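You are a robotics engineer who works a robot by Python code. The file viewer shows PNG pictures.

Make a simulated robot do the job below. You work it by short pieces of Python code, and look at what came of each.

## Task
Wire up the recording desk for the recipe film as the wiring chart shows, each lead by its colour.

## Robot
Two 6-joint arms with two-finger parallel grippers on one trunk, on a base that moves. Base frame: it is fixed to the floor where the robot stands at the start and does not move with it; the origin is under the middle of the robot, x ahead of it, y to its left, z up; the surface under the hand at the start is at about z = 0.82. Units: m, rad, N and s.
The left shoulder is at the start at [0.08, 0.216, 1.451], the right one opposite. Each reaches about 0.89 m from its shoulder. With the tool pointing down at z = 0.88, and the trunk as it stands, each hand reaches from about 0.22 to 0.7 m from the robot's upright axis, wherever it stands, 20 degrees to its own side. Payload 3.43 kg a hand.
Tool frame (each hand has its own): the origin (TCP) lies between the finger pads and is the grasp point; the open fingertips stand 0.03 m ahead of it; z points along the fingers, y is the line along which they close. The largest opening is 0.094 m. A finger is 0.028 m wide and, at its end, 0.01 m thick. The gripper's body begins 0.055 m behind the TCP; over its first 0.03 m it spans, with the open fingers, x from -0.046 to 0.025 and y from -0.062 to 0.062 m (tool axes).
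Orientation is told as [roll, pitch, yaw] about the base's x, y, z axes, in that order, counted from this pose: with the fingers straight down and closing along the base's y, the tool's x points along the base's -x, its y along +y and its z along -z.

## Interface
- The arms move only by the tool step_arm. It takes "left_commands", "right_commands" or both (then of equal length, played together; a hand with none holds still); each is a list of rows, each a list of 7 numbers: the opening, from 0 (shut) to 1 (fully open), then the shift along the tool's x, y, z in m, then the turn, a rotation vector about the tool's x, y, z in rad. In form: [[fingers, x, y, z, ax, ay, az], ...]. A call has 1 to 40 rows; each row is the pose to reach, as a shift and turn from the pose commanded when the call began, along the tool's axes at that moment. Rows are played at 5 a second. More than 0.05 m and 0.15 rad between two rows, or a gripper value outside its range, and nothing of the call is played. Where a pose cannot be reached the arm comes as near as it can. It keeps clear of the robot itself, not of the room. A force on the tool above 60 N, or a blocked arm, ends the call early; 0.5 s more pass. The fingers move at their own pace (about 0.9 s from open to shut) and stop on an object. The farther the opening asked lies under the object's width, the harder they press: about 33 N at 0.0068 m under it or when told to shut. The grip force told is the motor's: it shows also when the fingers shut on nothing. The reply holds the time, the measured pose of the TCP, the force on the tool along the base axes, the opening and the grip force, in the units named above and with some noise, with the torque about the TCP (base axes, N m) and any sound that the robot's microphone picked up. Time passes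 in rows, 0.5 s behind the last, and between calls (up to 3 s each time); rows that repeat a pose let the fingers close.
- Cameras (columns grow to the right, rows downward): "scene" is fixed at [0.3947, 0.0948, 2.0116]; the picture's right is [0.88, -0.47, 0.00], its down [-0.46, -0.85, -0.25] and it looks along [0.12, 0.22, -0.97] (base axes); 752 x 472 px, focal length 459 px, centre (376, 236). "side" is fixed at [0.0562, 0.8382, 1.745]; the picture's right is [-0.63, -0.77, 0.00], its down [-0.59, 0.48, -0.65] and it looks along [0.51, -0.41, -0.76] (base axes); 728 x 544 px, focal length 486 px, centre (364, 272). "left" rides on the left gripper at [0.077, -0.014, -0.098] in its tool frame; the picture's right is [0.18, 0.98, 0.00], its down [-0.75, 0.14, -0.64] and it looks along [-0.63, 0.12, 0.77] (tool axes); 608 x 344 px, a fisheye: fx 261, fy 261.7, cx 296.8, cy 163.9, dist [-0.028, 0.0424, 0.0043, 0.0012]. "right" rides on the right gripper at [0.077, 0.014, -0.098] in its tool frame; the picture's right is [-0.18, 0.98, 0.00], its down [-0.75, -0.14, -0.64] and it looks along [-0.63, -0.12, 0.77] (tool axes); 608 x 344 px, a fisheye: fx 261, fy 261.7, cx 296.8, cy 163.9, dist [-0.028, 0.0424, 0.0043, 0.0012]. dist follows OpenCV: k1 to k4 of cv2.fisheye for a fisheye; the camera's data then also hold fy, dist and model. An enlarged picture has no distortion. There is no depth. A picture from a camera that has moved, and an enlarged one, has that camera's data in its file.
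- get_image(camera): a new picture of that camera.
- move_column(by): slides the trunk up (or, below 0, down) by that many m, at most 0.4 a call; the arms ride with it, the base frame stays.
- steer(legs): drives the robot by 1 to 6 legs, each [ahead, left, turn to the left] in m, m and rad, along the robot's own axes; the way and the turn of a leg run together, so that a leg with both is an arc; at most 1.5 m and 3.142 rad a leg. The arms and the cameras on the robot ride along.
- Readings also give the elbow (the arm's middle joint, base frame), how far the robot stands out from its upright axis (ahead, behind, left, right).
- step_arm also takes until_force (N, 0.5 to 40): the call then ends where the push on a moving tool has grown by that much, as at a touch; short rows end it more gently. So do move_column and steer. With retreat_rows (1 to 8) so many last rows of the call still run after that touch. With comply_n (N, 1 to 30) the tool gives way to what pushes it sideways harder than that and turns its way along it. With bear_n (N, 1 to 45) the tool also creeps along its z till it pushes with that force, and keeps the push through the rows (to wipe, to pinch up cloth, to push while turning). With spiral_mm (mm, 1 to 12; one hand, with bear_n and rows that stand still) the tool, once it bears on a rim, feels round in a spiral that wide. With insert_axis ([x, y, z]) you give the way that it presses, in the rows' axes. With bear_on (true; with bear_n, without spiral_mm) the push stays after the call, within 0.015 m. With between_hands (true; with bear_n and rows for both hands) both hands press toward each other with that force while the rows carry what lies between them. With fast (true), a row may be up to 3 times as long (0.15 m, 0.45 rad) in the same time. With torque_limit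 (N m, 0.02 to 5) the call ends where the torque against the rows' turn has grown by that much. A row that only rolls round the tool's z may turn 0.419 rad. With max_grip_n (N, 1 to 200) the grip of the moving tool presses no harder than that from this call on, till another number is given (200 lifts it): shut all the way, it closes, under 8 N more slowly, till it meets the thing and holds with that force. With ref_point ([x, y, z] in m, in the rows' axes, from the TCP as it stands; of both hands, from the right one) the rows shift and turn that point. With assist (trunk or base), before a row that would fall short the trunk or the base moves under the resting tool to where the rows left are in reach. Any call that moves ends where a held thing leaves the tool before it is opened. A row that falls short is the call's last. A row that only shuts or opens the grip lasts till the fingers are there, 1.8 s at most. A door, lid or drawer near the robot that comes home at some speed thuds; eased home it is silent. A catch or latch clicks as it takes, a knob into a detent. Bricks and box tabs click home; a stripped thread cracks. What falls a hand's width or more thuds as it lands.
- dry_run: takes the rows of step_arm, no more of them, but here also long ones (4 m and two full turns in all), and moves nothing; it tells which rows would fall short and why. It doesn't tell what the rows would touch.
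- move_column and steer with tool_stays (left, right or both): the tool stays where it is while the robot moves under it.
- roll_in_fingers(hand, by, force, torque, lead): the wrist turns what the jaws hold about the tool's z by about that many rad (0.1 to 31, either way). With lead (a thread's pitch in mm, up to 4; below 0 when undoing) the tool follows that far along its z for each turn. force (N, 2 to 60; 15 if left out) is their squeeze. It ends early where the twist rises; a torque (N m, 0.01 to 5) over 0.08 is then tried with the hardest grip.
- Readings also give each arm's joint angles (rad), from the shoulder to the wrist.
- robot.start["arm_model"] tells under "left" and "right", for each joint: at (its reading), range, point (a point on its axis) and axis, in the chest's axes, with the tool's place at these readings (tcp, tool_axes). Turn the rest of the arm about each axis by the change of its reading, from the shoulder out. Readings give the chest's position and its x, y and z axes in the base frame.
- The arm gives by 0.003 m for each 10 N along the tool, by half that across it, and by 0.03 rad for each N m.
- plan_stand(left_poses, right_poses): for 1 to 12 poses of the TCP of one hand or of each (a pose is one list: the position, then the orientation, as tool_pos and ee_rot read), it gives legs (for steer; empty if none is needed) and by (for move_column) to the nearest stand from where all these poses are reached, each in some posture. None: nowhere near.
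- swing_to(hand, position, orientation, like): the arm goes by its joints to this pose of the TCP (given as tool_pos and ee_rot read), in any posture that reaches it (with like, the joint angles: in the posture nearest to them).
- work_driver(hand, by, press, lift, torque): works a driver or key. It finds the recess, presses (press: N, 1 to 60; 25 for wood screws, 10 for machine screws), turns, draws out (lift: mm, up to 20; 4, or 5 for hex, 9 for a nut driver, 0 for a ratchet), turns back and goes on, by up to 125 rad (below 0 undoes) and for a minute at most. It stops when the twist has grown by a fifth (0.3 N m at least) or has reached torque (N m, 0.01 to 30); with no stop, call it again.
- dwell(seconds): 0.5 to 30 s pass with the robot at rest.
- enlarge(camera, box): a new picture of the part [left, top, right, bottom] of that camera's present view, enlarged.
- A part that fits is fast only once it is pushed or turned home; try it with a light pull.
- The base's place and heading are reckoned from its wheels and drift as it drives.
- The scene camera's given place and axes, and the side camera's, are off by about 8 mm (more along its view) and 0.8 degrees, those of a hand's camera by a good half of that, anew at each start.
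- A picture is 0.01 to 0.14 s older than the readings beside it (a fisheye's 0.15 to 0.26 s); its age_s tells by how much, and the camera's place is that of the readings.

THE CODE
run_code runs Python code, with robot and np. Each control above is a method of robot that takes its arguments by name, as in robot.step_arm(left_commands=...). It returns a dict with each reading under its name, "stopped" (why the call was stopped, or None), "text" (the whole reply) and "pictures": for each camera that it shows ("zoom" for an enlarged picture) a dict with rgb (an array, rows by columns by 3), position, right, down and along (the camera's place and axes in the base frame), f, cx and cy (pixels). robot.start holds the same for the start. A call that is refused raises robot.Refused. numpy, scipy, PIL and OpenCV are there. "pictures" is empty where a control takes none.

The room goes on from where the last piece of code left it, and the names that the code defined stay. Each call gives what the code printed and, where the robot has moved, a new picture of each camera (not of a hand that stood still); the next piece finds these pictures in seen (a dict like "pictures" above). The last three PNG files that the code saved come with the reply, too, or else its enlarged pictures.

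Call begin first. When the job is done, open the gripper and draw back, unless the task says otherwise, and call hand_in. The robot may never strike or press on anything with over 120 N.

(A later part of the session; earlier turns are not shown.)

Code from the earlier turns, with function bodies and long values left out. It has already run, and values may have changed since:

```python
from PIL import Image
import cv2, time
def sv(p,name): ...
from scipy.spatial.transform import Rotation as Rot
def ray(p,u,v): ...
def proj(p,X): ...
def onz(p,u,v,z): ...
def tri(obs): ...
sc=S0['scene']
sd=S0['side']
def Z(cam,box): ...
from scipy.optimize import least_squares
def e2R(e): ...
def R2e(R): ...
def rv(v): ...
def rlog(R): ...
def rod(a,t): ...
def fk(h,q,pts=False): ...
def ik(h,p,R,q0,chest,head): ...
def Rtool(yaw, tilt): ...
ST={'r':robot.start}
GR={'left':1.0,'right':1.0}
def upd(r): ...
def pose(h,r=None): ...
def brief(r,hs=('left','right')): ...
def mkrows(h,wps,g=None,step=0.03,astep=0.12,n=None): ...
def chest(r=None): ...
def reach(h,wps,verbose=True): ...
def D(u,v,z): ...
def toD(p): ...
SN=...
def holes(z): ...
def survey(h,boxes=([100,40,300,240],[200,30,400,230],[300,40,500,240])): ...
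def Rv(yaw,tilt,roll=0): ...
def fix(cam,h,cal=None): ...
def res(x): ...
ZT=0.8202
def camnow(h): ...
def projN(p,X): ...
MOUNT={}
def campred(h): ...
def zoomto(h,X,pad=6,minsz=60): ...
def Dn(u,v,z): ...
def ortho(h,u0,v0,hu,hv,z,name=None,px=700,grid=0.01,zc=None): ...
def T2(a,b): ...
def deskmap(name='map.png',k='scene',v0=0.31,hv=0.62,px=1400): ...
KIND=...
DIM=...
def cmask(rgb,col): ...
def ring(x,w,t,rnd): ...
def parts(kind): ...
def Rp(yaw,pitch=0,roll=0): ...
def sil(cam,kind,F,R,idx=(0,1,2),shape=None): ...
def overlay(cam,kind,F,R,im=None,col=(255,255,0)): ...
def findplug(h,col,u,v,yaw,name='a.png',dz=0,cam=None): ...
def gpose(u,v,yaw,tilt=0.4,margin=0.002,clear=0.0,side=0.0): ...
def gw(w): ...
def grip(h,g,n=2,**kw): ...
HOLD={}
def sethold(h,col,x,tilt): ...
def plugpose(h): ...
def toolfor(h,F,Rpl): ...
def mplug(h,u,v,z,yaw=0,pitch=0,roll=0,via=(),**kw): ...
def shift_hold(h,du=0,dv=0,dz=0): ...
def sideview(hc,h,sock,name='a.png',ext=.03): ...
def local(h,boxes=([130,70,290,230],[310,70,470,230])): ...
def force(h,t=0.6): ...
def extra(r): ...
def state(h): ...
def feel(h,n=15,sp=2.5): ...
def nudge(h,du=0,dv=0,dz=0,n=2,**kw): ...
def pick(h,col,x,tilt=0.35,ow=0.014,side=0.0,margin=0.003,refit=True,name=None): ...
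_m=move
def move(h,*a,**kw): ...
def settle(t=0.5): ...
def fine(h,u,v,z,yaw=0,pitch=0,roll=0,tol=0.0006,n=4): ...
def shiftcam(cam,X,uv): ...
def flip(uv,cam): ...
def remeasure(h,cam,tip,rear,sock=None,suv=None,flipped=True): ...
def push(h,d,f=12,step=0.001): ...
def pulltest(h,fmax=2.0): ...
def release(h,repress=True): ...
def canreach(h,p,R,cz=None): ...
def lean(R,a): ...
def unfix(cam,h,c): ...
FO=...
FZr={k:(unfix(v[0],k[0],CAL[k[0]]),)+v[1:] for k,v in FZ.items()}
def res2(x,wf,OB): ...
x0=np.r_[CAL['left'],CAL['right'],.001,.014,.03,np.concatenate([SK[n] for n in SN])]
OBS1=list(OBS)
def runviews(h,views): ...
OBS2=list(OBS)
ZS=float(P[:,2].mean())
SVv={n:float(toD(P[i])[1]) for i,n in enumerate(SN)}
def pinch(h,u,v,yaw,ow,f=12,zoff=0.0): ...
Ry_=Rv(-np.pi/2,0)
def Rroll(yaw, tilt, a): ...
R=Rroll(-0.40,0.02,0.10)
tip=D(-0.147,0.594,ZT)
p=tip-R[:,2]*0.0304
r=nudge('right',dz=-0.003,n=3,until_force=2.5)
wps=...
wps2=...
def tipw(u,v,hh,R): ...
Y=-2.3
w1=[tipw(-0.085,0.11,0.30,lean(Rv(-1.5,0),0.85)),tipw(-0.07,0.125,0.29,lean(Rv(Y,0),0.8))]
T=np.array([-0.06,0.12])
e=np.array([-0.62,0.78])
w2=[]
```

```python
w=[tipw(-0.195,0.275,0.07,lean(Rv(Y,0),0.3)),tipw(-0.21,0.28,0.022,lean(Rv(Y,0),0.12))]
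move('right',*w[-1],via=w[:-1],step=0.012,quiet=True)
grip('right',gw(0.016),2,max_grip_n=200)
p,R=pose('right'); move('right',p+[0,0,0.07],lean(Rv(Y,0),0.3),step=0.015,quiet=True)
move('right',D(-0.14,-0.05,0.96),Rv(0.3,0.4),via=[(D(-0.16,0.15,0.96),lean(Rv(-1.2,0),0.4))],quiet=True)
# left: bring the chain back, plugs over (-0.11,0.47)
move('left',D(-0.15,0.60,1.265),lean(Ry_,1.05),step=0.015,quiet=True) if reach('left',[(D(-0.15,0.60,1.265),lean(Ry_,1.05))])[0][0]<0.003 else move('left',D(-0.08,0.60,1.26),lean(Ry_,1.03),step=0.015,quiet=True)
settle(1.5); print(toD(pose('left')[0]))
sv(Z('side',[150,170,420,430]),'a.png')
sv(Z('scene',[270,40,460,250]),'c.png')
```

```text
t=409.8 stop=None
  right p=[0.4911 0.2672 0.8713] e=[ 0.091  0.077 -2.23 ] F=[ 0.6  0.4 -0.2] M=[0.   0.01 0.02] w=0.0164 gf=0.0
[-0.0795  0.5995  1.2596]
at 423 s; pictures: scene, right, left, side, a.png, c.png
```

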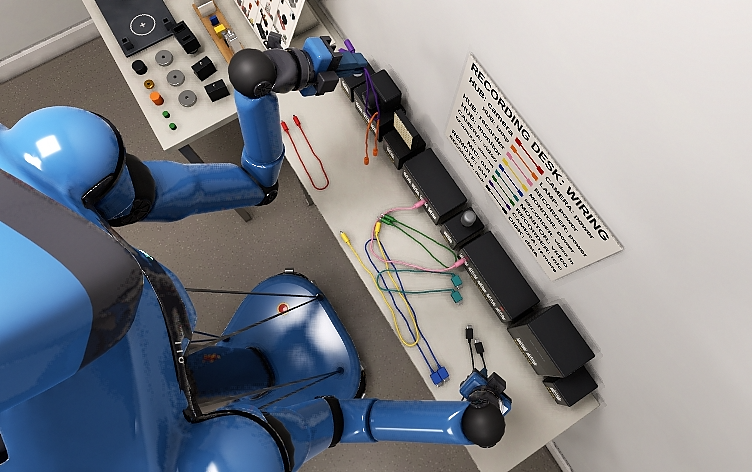

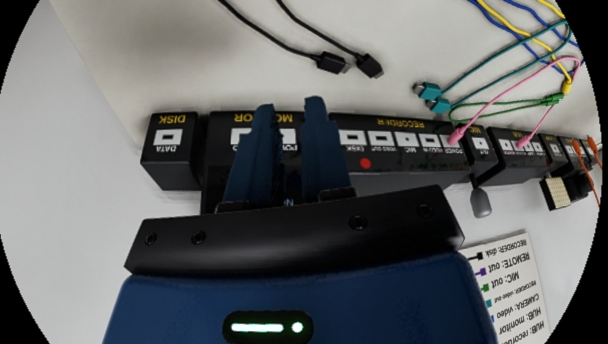

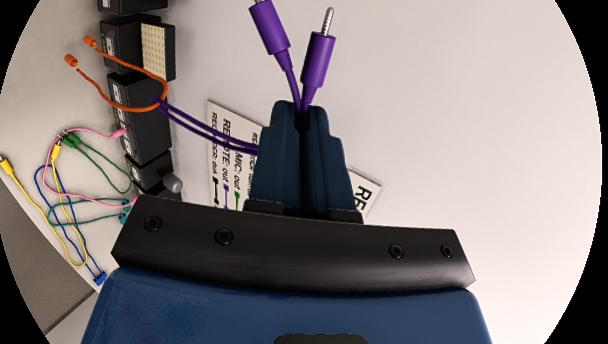

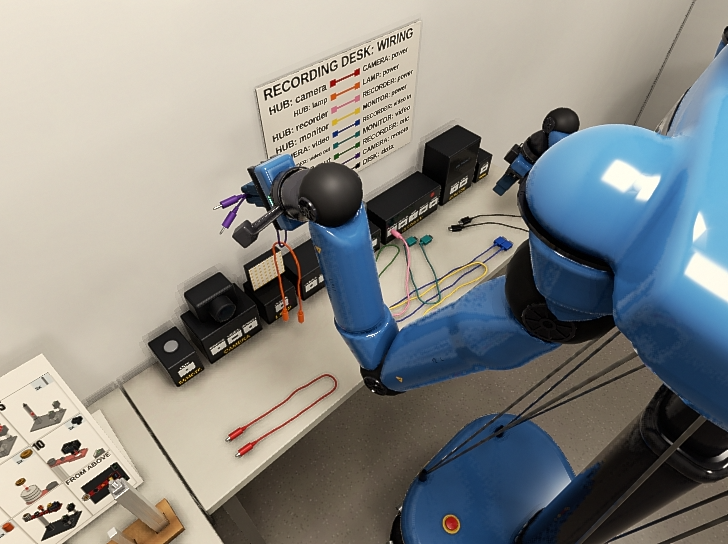

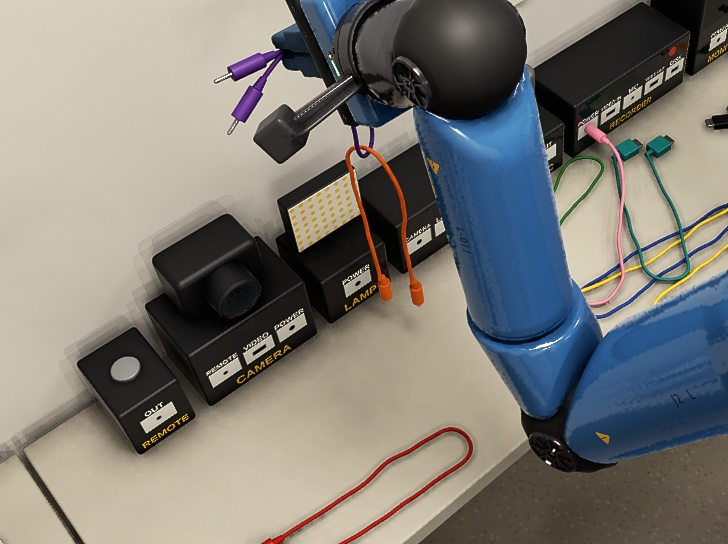

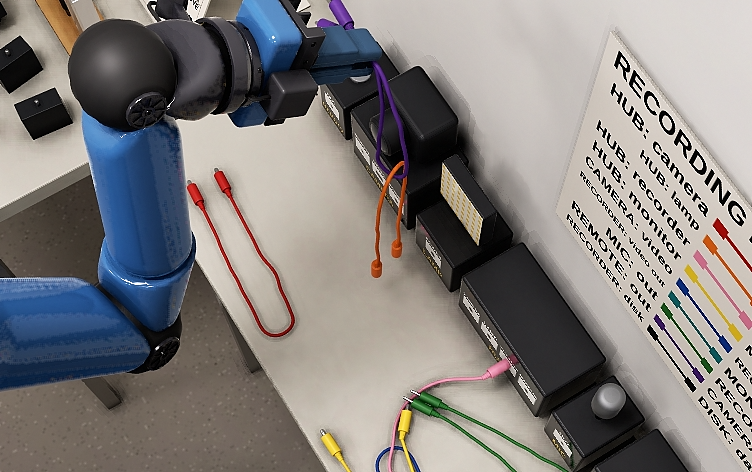

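```python
scf=fix(sc,'scene'); sdf=fix(sd,'side')
print('card',toD(onz(scf,279,71,ZT)),toD(onz(scf,335,42,ZT)),toD(onz(sdf,140,470,ZT)),toD(onz(sdf,100,410,ZT)))
wps=[(D(-0.075,0.535,1.245),lean(Ry_,1.0)),(D(-0.11,0.535,1.205),lean(Ry_,0.95)),(D(-0.125,0.58,1.17),lean(Ry_,0.9)),(D(-0.125,0.68,1.10),lean(Ry_,0.7)),(D(-0.12,0.75,1.02),lean(Ry_,0.45))]
print(reach('left',wps))
move('left',*wps[1],via=wps[:1],step=0.01,quiet=True); settle(1)
move('left',*wps[-1],via=wps[2:-1],step=0.012,quiet=True); settle(0.5)
_=ortho('scene',-0.11,0.62,0.15,0.3,ZT+0.003,'c.png',px=1000,grid=0.05)
```

```text
card [-0.1301  0.9776  0.8202] [0.065  0.9792 0.8202] [-0.1026  0.9645  0.8202] [0.0584 0.9683 0.8202]
((np.float64(0.02311262003893415), np.float64(0.0)), array([ 0.6158,  0.2209,  0.    ,  2.0341,  0.2669, -1.8699, -2.0601]))
Traceback (most recent call last):
  File "code50", line 6, in <module>
    move('left',*wps[1],via=wps[:1],step=0.01,quiet=True); settle(1)
    ~~~~^^^^^^^^^^^^^^^^^^^^^^^^^^^^^^^^^^^^^^^^^^^^^^^^^
  File "code23", line 18, in move
    return _m(h,*a,**kw)
  File "code6", line 17, in move
    assert w[0]<0.003, ('unreachable',w,q)
           ^^^^^^^^^^
AssertionError: ('unreachable', (np.float64(0.02311262003893415), np.float64(0.0)), array([ 0.0306,  0.2193,  0.    ,  2.5656,  0.0283, -1.8859, -1.5812]))
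at 423 s; pictures: none, as the robot has not moved
```

```python
r=upd(robot.move_column(by=0.07)); print(r['chest position'])
wps=[(D(-0.075,0.535,1.26),lean(Ry_,0.9)),(D(-0.11,0.535,1.207),lean(Ry_,0.8)),(D(-0.125,0.58,1.17),lean(Ry_,0.75)),(D(-0.125,0.68,1.10),lean(Ry_,0.55)),(D(-0.12,0.75,1.02),lean(Ry_,0.3))]
print(reach('left',wps))
move('left',*wps[1],via=wps[:1],step=0.01,quiet=True); settle(1)
move('left',*wps[-1],via=wps[2:-1],step=0.012,quiet=True); settle(0.5)
_=ortho('scene',-0.11,0.62,0.15,0.3,ZT+0.003,'c.png',px=1000,grid=0.05)
```

```text
[0.1002, 0.2698, 1.4471]
((np.float64(9.201202480188968e-06), np.float64(0.03528184777717813)), array([ 0.5777,  0.2083,  0.    ,  1.8482,  0.1671, -1.8004, -2.0919]))
at 439 s; pictures: scene, right, left, side, c.png
```

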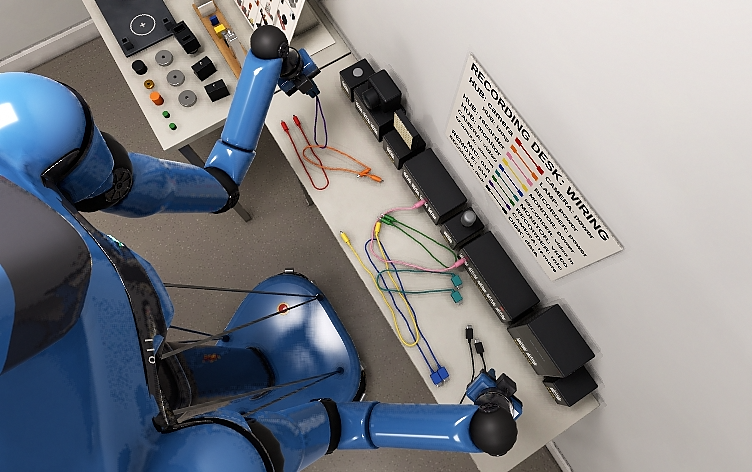

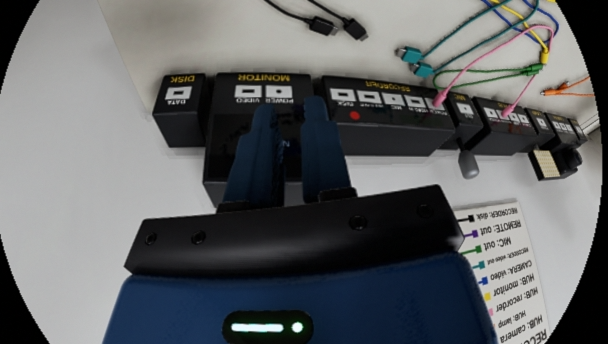

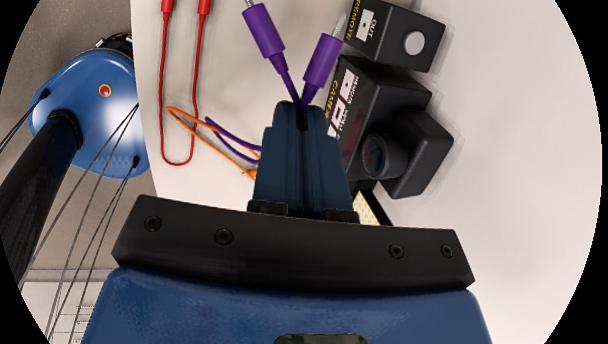

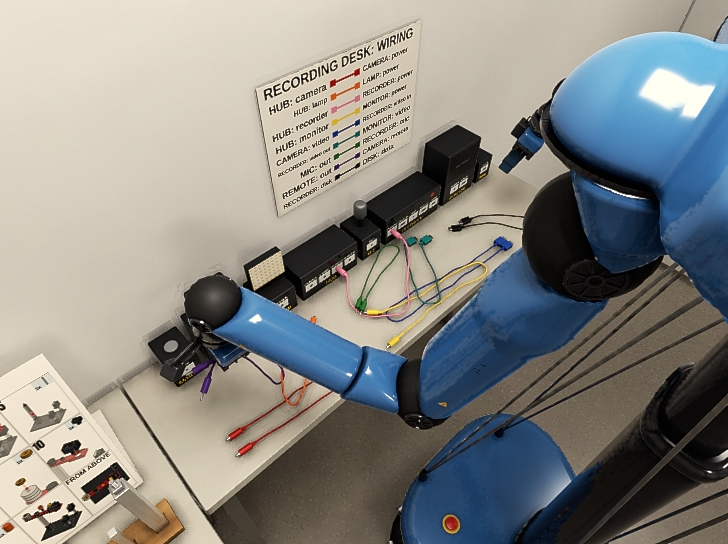

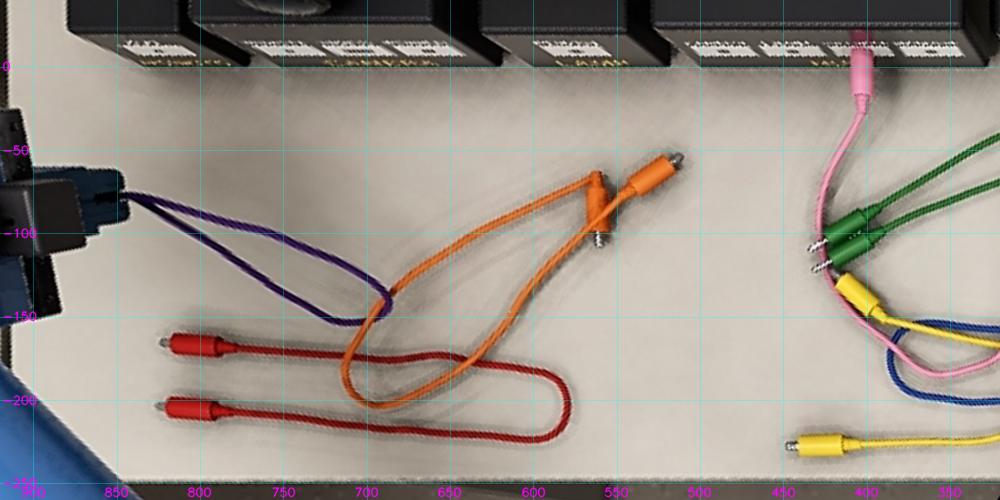

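```python
move('left',D(-0.10,0.785,0.87),Ry_,via=[(D(-0.105,0.775,0.94),lean(Ry_,0.1))],step=0.012,quiet=True)
move('left',D(-0.10,0.79,0.856),Ry_,step=0.004,until_force=3,quiet=True)
grip('left',gw(0.045),3,max_grip_n=200)
move('left',D(-0.10,0.78,0.93),lean(Ry_,0.05),step=0.015,quiet=True)
move('left',D(-0.16,0.42,1.0),Rv(-0.6,0.5),via=[(D(-0.13,0.7,0.99),lean(Rv(-1.3,0.1),0.25))],quiet=True)
r=upd(robot.move_column(by=-0.06)); print(r['chest position'])
move('right',D(-0.075,0.07,0.92),Rv(1.3,0.2),g=gw(0.05),quiet=True,hold=1)
o=ortho('right',-0.085,0.035,0.05,0.06,ZT+0.005,'b.png',grid=0.01,px=700)
_=deskmap()
```

```text
t=444.2 stop=None
  left p=[0.5677 0.7824 0.8574] e=[-0.002 -0.001 -1.501] F=[-0.3 -0.6  0.2] M=[-0.01 -0.01  0.01] w=0.0452 gf=0.0
[0.1007, 0.2704, 1.39]
at 453 s; pictures: scene, right, left, side, b.png, map.png
```

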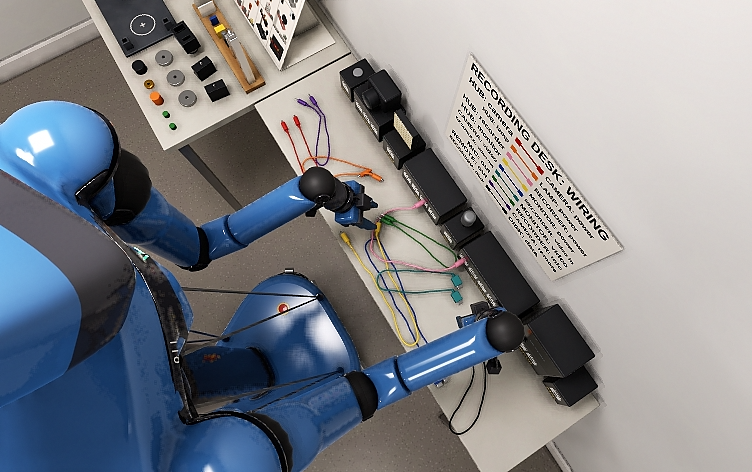

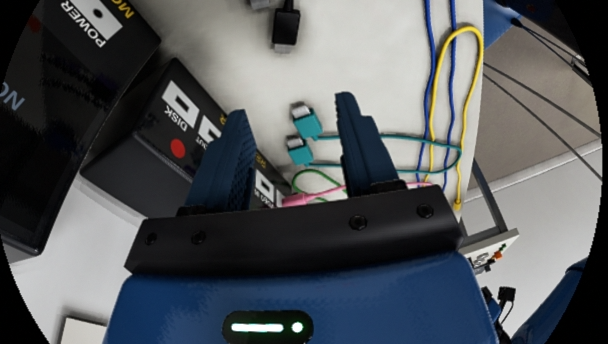

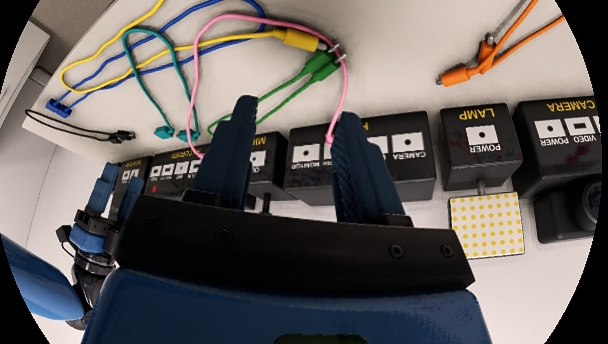

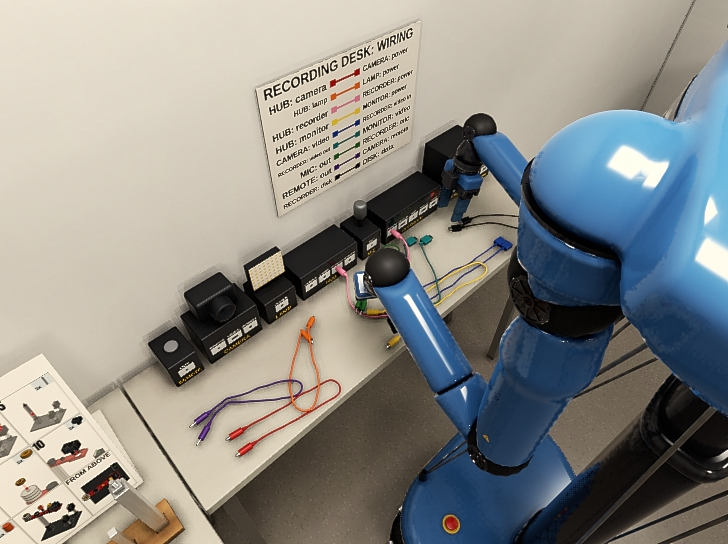

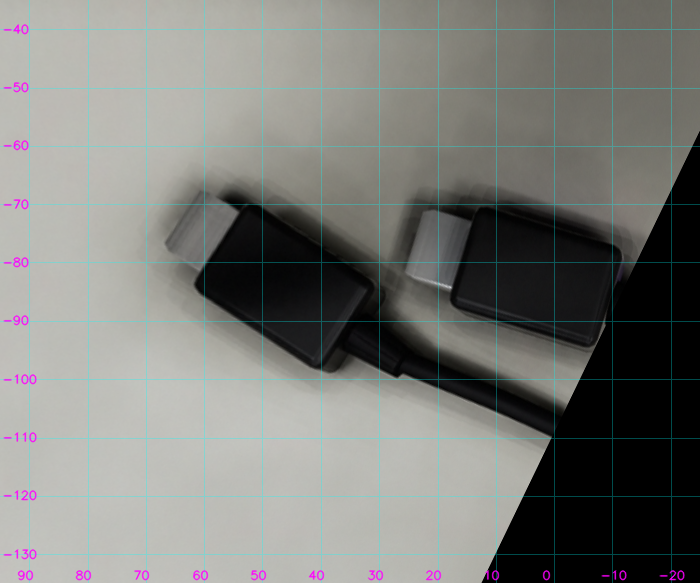

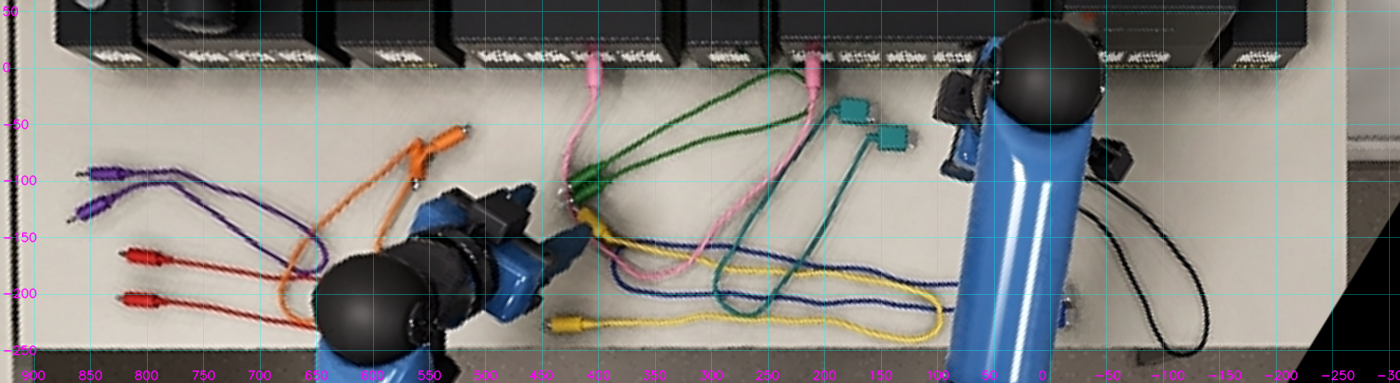

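```python
p,R=gpose(-0.077,0.057,1.0,0.42,margin=0.003)
move('right',p+[0,0,0.035],R,g=gw(0.027),hold=2,quiet=True)
x=findplug('right','black',-0.077,0.057,1.0)
```

```text
plug black u,v,yaw [-0.0763  0.0548  1.0265] fill 0.989
at 454 s; pictures: scene, right, side, a.png
```

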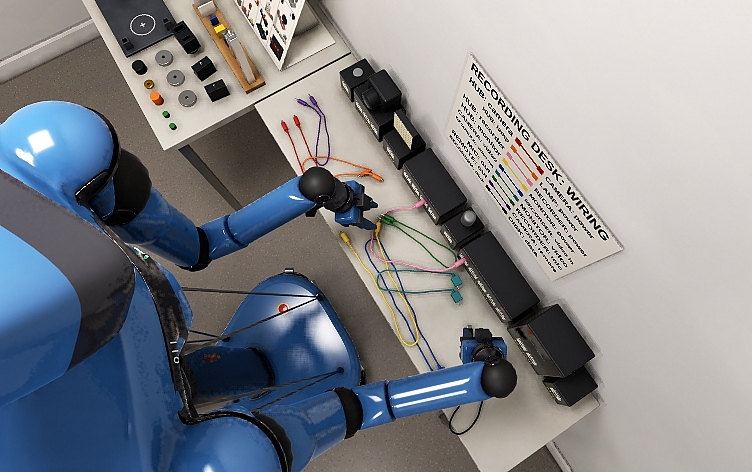

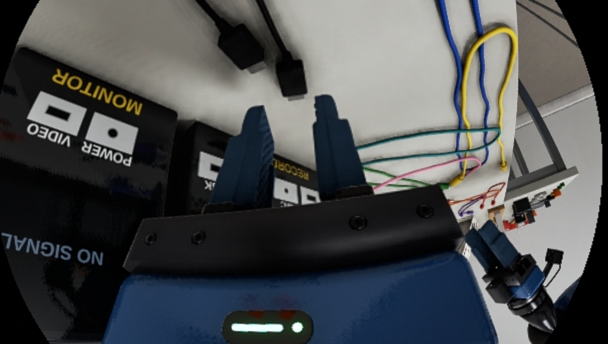

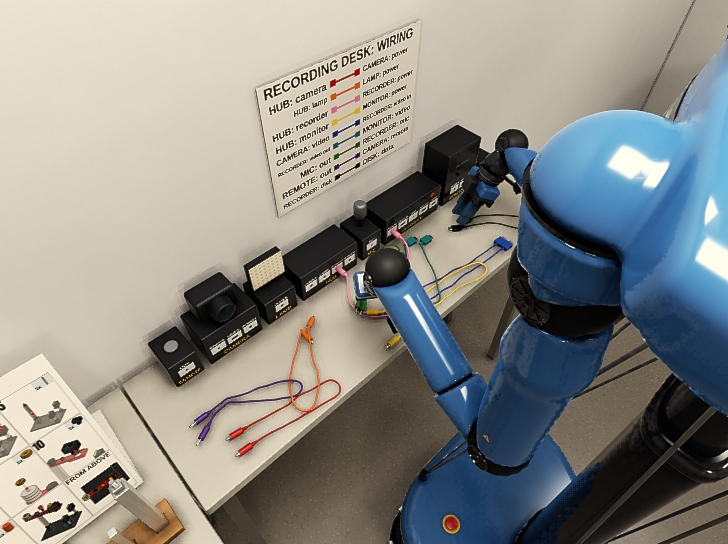

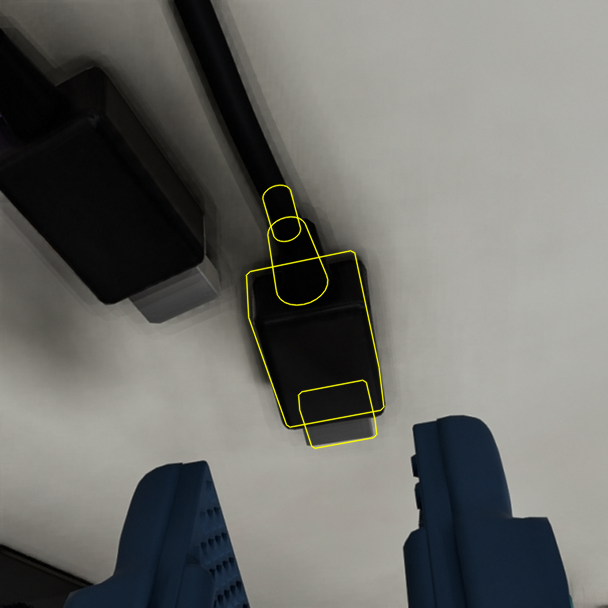

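```python
_move0=_m
def move(h,p,R=None,g=None,step=0.03,astep=0.12,hold=0,quiet=True,via=(),check=True,**kw):
    wps=list(via)+[(p,R)]
    if check:
        w,q=reach(h,wps); assert w[0]<0.003, ('unreachable',w,q)
    if g is not None: GR[h]=g
    rows=mkrows(h,wps,None,step,astep); rows+=[rows[-1]]*hold
    assert len(rows)<=40, len(rows)
    r=upd(robot.step_arm(**{h+'_commands':rows},**kw))
    if not quiet: brief(r,(h,))
    if r['stopped'] and 'until_force' not in kw: print('  STOP',r['stopped'])
    for l in r['text'].split('\n'):
        if any(k in l for k in ('reach','heard','short')): print('  !!',l)
    return r
def extra(r):
    keys=('time','left_','right_','trunk','robot x','stands','chest','left joints','right joints')
    for l in r['text'].split('\n'):
        if not l.startswith(keys): print('  >>',l[:110])
def grip(h,g,n=2,**kw):
    GR[h]=g; r=upd(robot.step_arm(**{h+'_commands':[[float(g),0,0,0,0,0,0]]*n},**kw)); print('  grip w=%.4f f=%.0f'%(r[h+'_width'],r[h+'_gripper_force'])); extra(r); return r
def pick(h,col,x,tilt=0.35,ow=0.012,side=0.0,margin=0.003,refit=True,name=None,slide=0.0,maxdz=0.002):
    k=KIND[col]; g=gw(DIM[k]['w']+ow+2*abs(side))
    p,R=gpose(*x,tilt,margin=margin,side=side)
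    if refit:
        move(h,p+[0,0,0.03],R,g=g,hold=2)
        x=findplug(h,col,*x,name=name); p,R=gpose(*x,tilt,margin=margin,side=side)
    off=Rp(x[2])@[slide,0,0]
    move(h,p+off+[0,0,0.018],R,g=g,step=0.01,hold=2)
    r=move(h,p+off+[0,0,0.005],R,step=0.004,until_force=3.5)
    if r['stopped']: print('early touch',r[h+'_tool_pos'][2]-p[2]); return None
    if slide:
        move(h,p+off+[0,0,0.0025],R,step=0.002,until_force=3.5); move(h,p+[0,0,0.0025],R,step=0.002,until_force=4)
    r=move(h,p+[0,0,-0.004],R,step=0.0015,until_force=2.8)
    dz=r[h+'_tool_pos'][2]-p[2]; print('touch dz %.4f'%dz)
    if dz>maxdz: print('too high'); return None
    r=grip(h,0.0,3,max_grip_n=200); sethold(h,col,x,tilt)
    H=HOLD[h]; H['F']=H['F']+H['R']@[0,0,(-0.0138*np.sin(tilt)-0.0302*np.cos(tilt)+DIM[k]['t']/2)-(H['R'].T@H['F'])[2]]
    return x
def ownview(h,name='b.png',gain=1.0):
    settle(0.5); box=[250,80,350,180] if h=='left' else [243,80,343,180]
    c=fix(Z(h,box),h); im=np.clip(c['rgb']*gain,0,255).astype(np.uint8)
    Image.fromarray(overlay(c,HOLD[h]['kind'],*plugpose(h),im=im)[::-1,::-1]).save(name); return c
x=pick('right','black',x,tilt=0.42,ow=0.007,refit=False,slide=0.007)
c=ownview('right','a.png',2.0)
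mplug('right',-0.07,0.055,0.87,0.9,step=0.012)
mplug('right',-0.04,SVv['recD'],ZS+0.005,0,step=0.012,astep=0.08)
fine('right',-0.018,SVv['recD'],ZS)
L=local('right')
c=ownview('right','b.png',2.0)
move('left',D(-0.10,0.21,0.935),Rv(-1.25,0.7),g=1.0,via=[(D(-0.13,0.3,0.96),Rv(-1.0,0.6))],hold=2)
cam=sideview('left','right','recD','c.png',ext=.04)
```

```text
touch dz 0.0016
  grip w=0.0166 f=33
hold [-0.014   0.      0.0386]
fine err mm [0.2 1.6 1.4] [-0.002 -0.003  0.005] 4
   monV [-1.8 -0.2]
   monP [-0.9 -0.3]
   recM [-0.5 -0.5]
   recVI [ 0.1 -0.5]
at 475 s; pictures: scene, right, left, side, a.png, b.png, c.png
```

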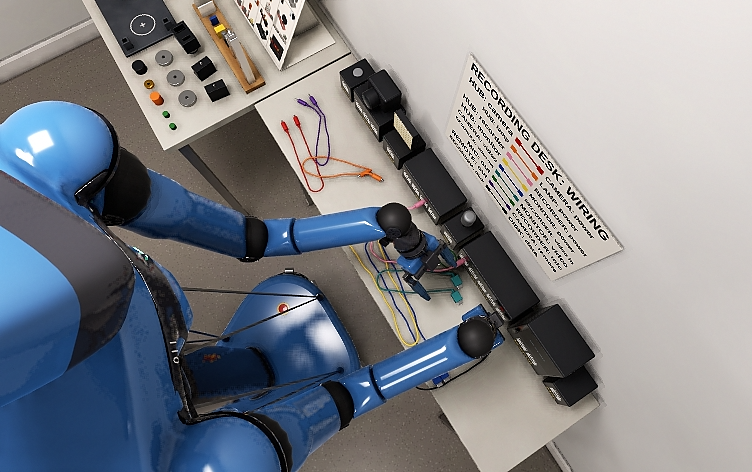

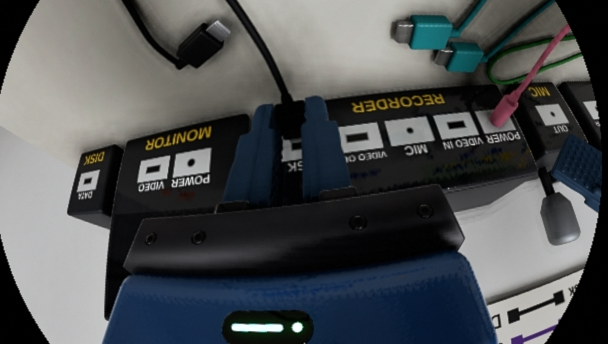

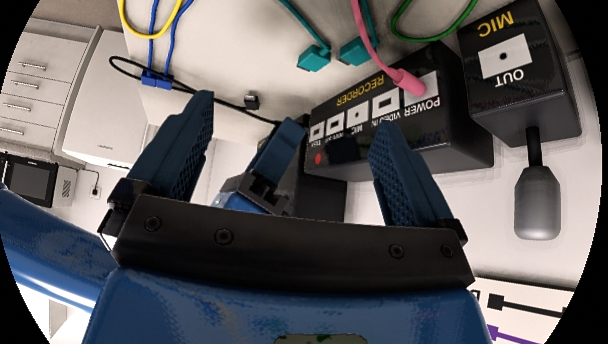

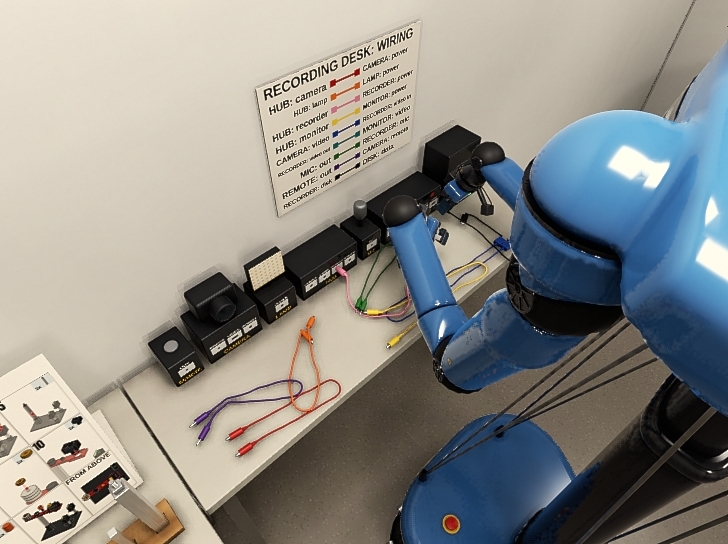

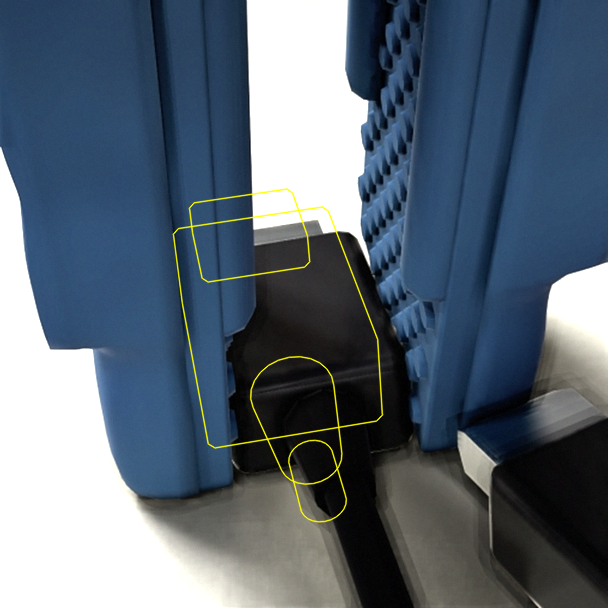

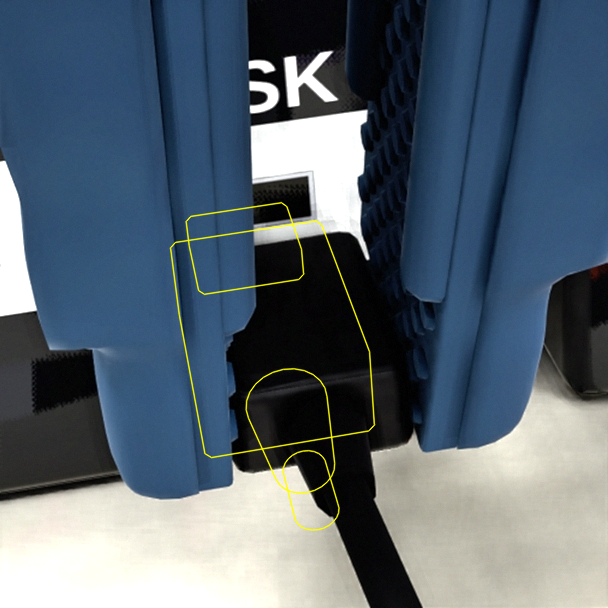

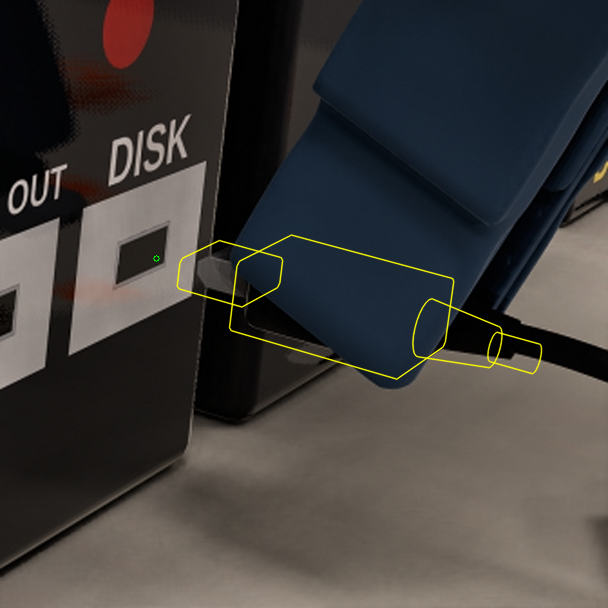

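```python
def relcam(h):
    r=settle(0.5); c=robot.get_image(camera=h)['pictures'][h]; p,R=pose(h,r)
    M=np.array([c['right'],c['down'],c['along']]).T; M0=np.array([MOUNT[h][k] for k in('right','down','along')]).T
    return (R.T@(c['position']-p)*1000).round(1),(rlog((R.T@M)@M0.T)*1000).round(1)
for i in range(3): print(relcam('right'),relcam('left'))
print(MOUNT['right']['position'],MOUNT['left']['position'])
for k,(cam_,p,R,w) in FZr.items(): print(k,(R.T@(cam_['position']-p)*1000).round(1))
```

```text
(array([  77.2,   12.9, -100.1]), array([-0.8,  2.1, -0.7])) (array([ 77. , -12.3, -99. ]), array([-2.8, -1.6,  1. ]))
(array([  77.1,   13.2, -100.1]), array([0.1, 2.2, 1.1])) (array([ 77.1, -12.3, -99. ]), array([-2.9, -1.7,  0.9]))
(array([  77.1,   13.3, -100.1]), array([0.2, 2.1, 1.1])) (array([ 77.1, -12.3, -99. ]), array([-2.8, -1.7,  1. ]))
[ 0.0765  0.0165 -0.0985] [ 0.0763 -0.0139 -0.0974]
('left', -1) [ 78.6 -15.2 -98.8]
('left', 1) [ 78.6 -15.2 -98.8]
('right', -1) [ 76.3  16.1 -98. ]
('right', 1) [ 76.3  16.1 -98. ]
at 478 s; pictures: scene, side
```

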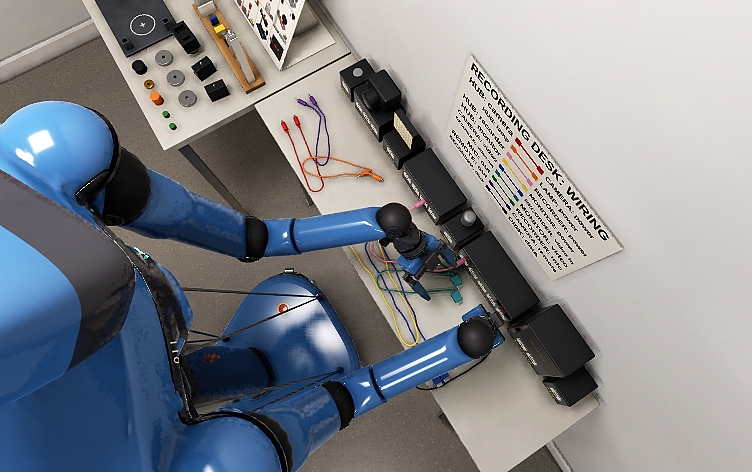

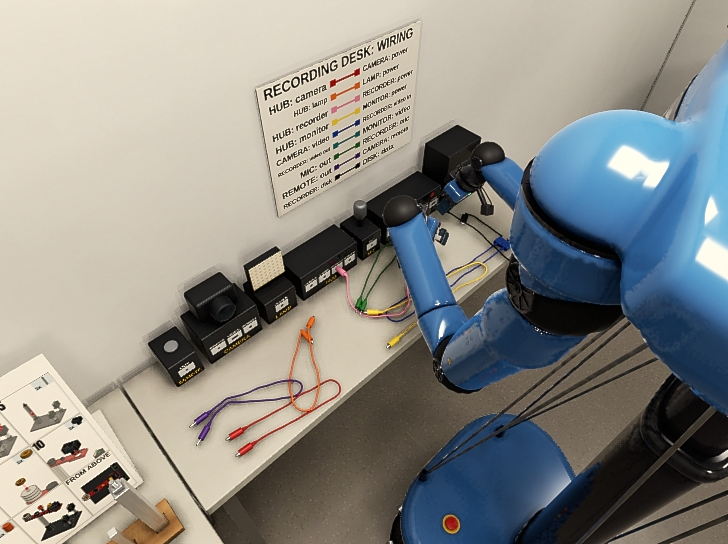

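```python
s3=least_squares(res2,x0,args=(0.01,OBS1+OBS2),x_scale=0.001)
print(s3.x[:12]); P=s3.x[15:].reshape(-1,3); b=np.polyfit(P[:,1],P[:,0],1); A0=float(-np.arctan(b[0])); O0=np.array([np.polyval(b,0.31),0.31,0]); ZS=float(P[:,2].mean())
SVv={n:float(toD(P[i])[1]) for i,n in enumerate(SN)}; SK={n:D(0,SVv[n],ZS) for n in SN}; print(A0,O0,ZS,{n:round(v,4) for n,v in SVv.items()})
MT={}
for h,cal in (('left',s3.x[:6]),('right',s3.x[6:12])):
    sy=1 if h=='left' else -1
    al=np.array([-0.63,0.12*sy,0.77]); Ms=[]
    for k in (-1,1):
        cam_,p,R,w=FZr[h,k]; Ms.append(R.T@np.array([cam_['right'],cam_['down'],cam_['along']]).T)
    Ms.append(np.array([MOUNT[h][k] for k in('right','down','along')]).T)
    Mn=Rot.from_matrix([Ms[0],Ms[2]]).mean().as_matrix()@rv(cal[3:])
    def f(x):
        out=[]
        for hh,k,sx,uv in FO:
            if hh!=h: continue
            cam_,p,R,w=FZr[h,k]; c=dict(cam_); c['position']=x; c['right'],c['down'],c['along']=Mn.T
            o,d=ray(c,*uv); out.append(np.cross(np.array([sx*.014,k*(w/2+0.0013),.0302])-o,d)*1000)
        return np.r_[np.concatenate(out),(x-(np.array([.077,-.014*sy,-.098])+Mn@cal[:3]))/0.002*0.3]
    ss=least_squares(f,np.array([.077,-.014*sy,-.098]),x_scale=0.001); MT[h]=(ss.x,Mn); print(h,ss.x,np.array([.077,-.014*sy,-.098])+Mn@cal[:3],np.abs(ss.fun[:-3]).max())
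_fix0=fix
def fix(cam,h,cal=None):
    if h not in MT or cal is not None: return _fix0(cam,h,cal)
    p,R=pose(h); o=dict(cam); o['position']=p+R@MT[h][0]; o['right'],o['down'],o['along']=(R@MT[h][1]).T; return o
def sockoff(h,boxes=([120,70,290,240],[310,70,480,240]),show=True):
    ob=[]
    for box in boxes:
        z=fix(Z(h,box),h)
        for c in holes(z):
            o,d=ray(z,*c); n=min(SN,key=lambda n:np.linalg.norm(np.cross(SK[n]-o,d)))
            if np.linalg.norm(np.cross(SK[n]-o,d))<0.008 and np.linalg.norm(SK[n]-o)<0.28: ob.append((n,o,d))
    if not ob: print('  no holes'); return None
    f=lambda t: np.r_[np.concatenate([np.cross(SK[n]+t-o,d)/0.0004 for n,o,d in ob]),t/0.002]
    s_=least_squares(f,np.zeros(3),x_scale=0.001); t=Rp(0).T@s_.x
    if show: print('  sockoff mm',(t*1000).round(1),[o[0] for o in ob],'res %.1f'%(np.abs(s_.fun[:-3]).max()*.4))
    return t
c=ownview('right','b.png',2.0); t=sockoff('right'); print(toD(plugpose('right')[0])-toD(SK['recD'])-t)
```

```text
[-0.0004  0.0004  0.0011  0.005   0.0015  0.0014  0.0018  0.0015 -0.0039 -0.0063  0.0055 -0.0015]
0.06794864786937677 [0.7007 0.31   0.    ] 0.8602380799868135 {'remote': 0.7993, 'camR': 0.724, 'camV': 0.684, 'camP': 0.6442, 'lamp': 0.5595, 'hubC': 0.4746, 'hubL': 0.4341, 'hubR': 0.3941, 'hubM': 0.3537, 'mic': 0.2795, 'recP': 0.2075, 'recVI': 0.1675, 'recM': 0.1275, 'recVO': 0.0876, 'recD': 0.0477, 'monP': -0.0414, 'monV': -0.0804, 'disk': -0.1756}
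left [ 0.0761 -0.0144 -0.0988] [ 0.0759 -0.0142 -0.0974] 0.4289129233266131
right [ 0.0782  0.016  -0.102 ] [ 0.078  0.016 -0.102] 0.2727446043628845
  sockoff mm [ 0.5  0.4 -0.9] ['monV', 'monP', 'recM', 'recVI'] res 0.4
[-0.0184 -0.0003  0.0026]
at 479 s; pictures: scene, side, b.png
```

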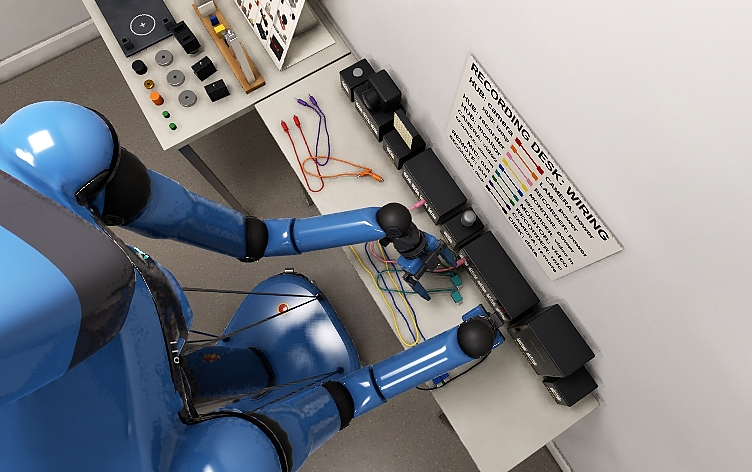

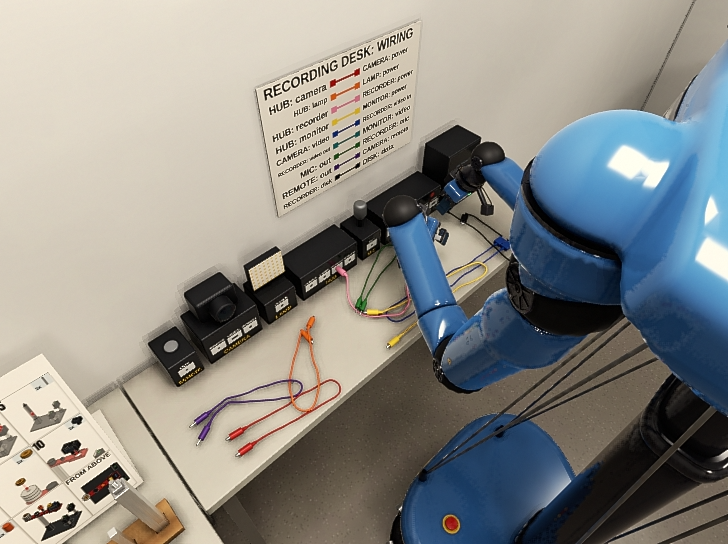

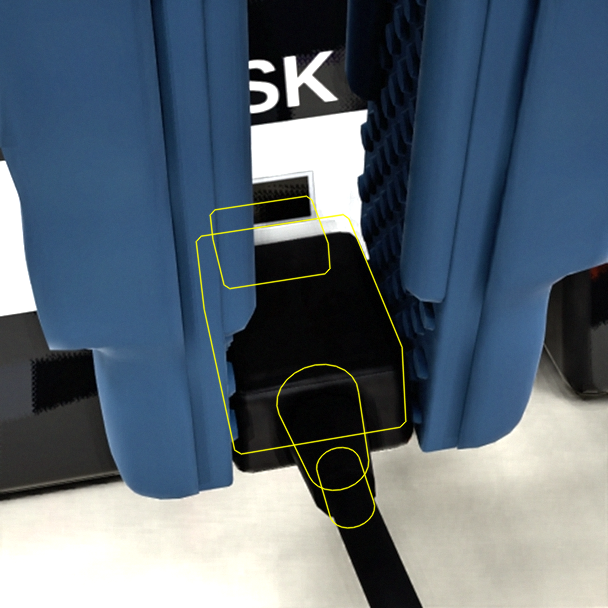

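```python
def sideview(hc,h,sock,name='a.png',ext=.04,gain=1.3):
    settle(0.5)
    F,Rl=plugpose(h); cam=zoomto(hc,[F+[a,0,b] for a in(-ext,ext*.7) for b in(-.015,.015)],minsz=50)
    im=np.clip(cam['rgb']*gain,0,255).astype(np.uint8)
    im=overlay(cam,HOLD[h]['kind'],F,Rl,im=im); uv=proj(cam,SK[sock]); cv2.circle(im,tuple(int(round(a)) for a in uv),3,(0,255,0),1)
    p,R=pose(h); sy=np.sign((cam['position']-p)@R[:,1]); w=ST['r'][h+'_width']/2+0.004
    Q=p+np.array([[sx*.014,sy*w,z] for sx,z in ((1,.005),(1,.0302),(-1,.0302),(-1,.005))])@R.T
    cv2.polylines(im,[np.round(projN(cam,Q)*16).astype(np.int32)],False,(0,255,255),1,cv2.LINE_AA,4)
    if hc in MOUNT: im=im[::-1,::-1]
    Image.fromarray(im).save(name); return cam
shift_hold('right',0,0,-0.0017)
cam=sideview('left','right','recD','c.png',gain=1.8)
```

```text
at 479 s; pictures: scene, side, c.png
```

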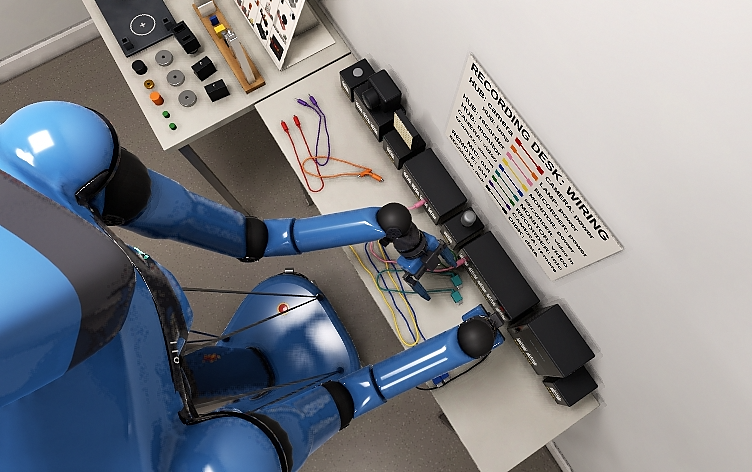

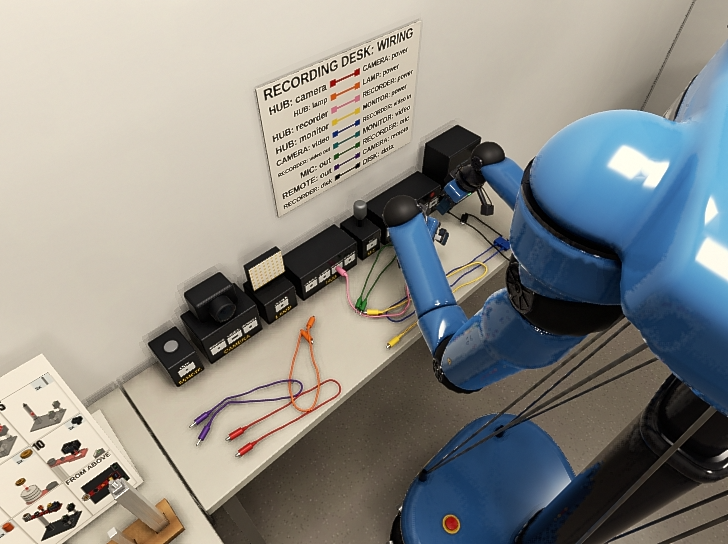

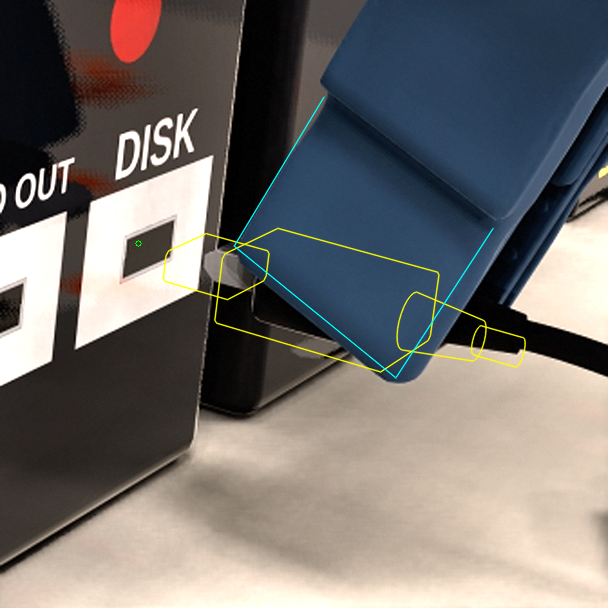

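```python
shift_hold('right',-0.0047,0,0.0033)
def align(h,sock,u=-0.014,n=5,tol=0.0005,dv=0,dz=0):
    mplug(h,u-0.002,SVv[sock],ZS,step=0.008,astep=0.05,hold=1)
    for i in range(n):
        settle(0.8); t=sockoff(h,show=(i==0))
        if t is None: t=np.zeros(3)
        e=toD(plugpose(h)[0])-toD(SK[sock])-t-[u,dv,dz]; print('  align err',(e*1000).round(1))
        if np.abs(e[1:]).max()<tol and abs(e[0])<0.003: break
        if i<n-1: nudge(h,*(-0.7*e))
    ST['t']=t; return e
align('right','recD')
c=ownview('right','b.png',2.0)
cam=sideview('left','right','recD','c.png',gain=1.8)
```

```text
sockoff mm [-0.1 -0.7 -0.4] ['monV', 'monP', 'recM', 'recVI'] res 0.4
  align err [-2.1 -0.6  0.5]
  align err [-0.3  0.1  0.8]
  align err [-1.   0.6  0.3]
  align err [-0.2  0.2 -0.8]
  align err [0.1 0.1 0.3]
at 488 s; pictures: scene, right, side, b.png, c.png
```

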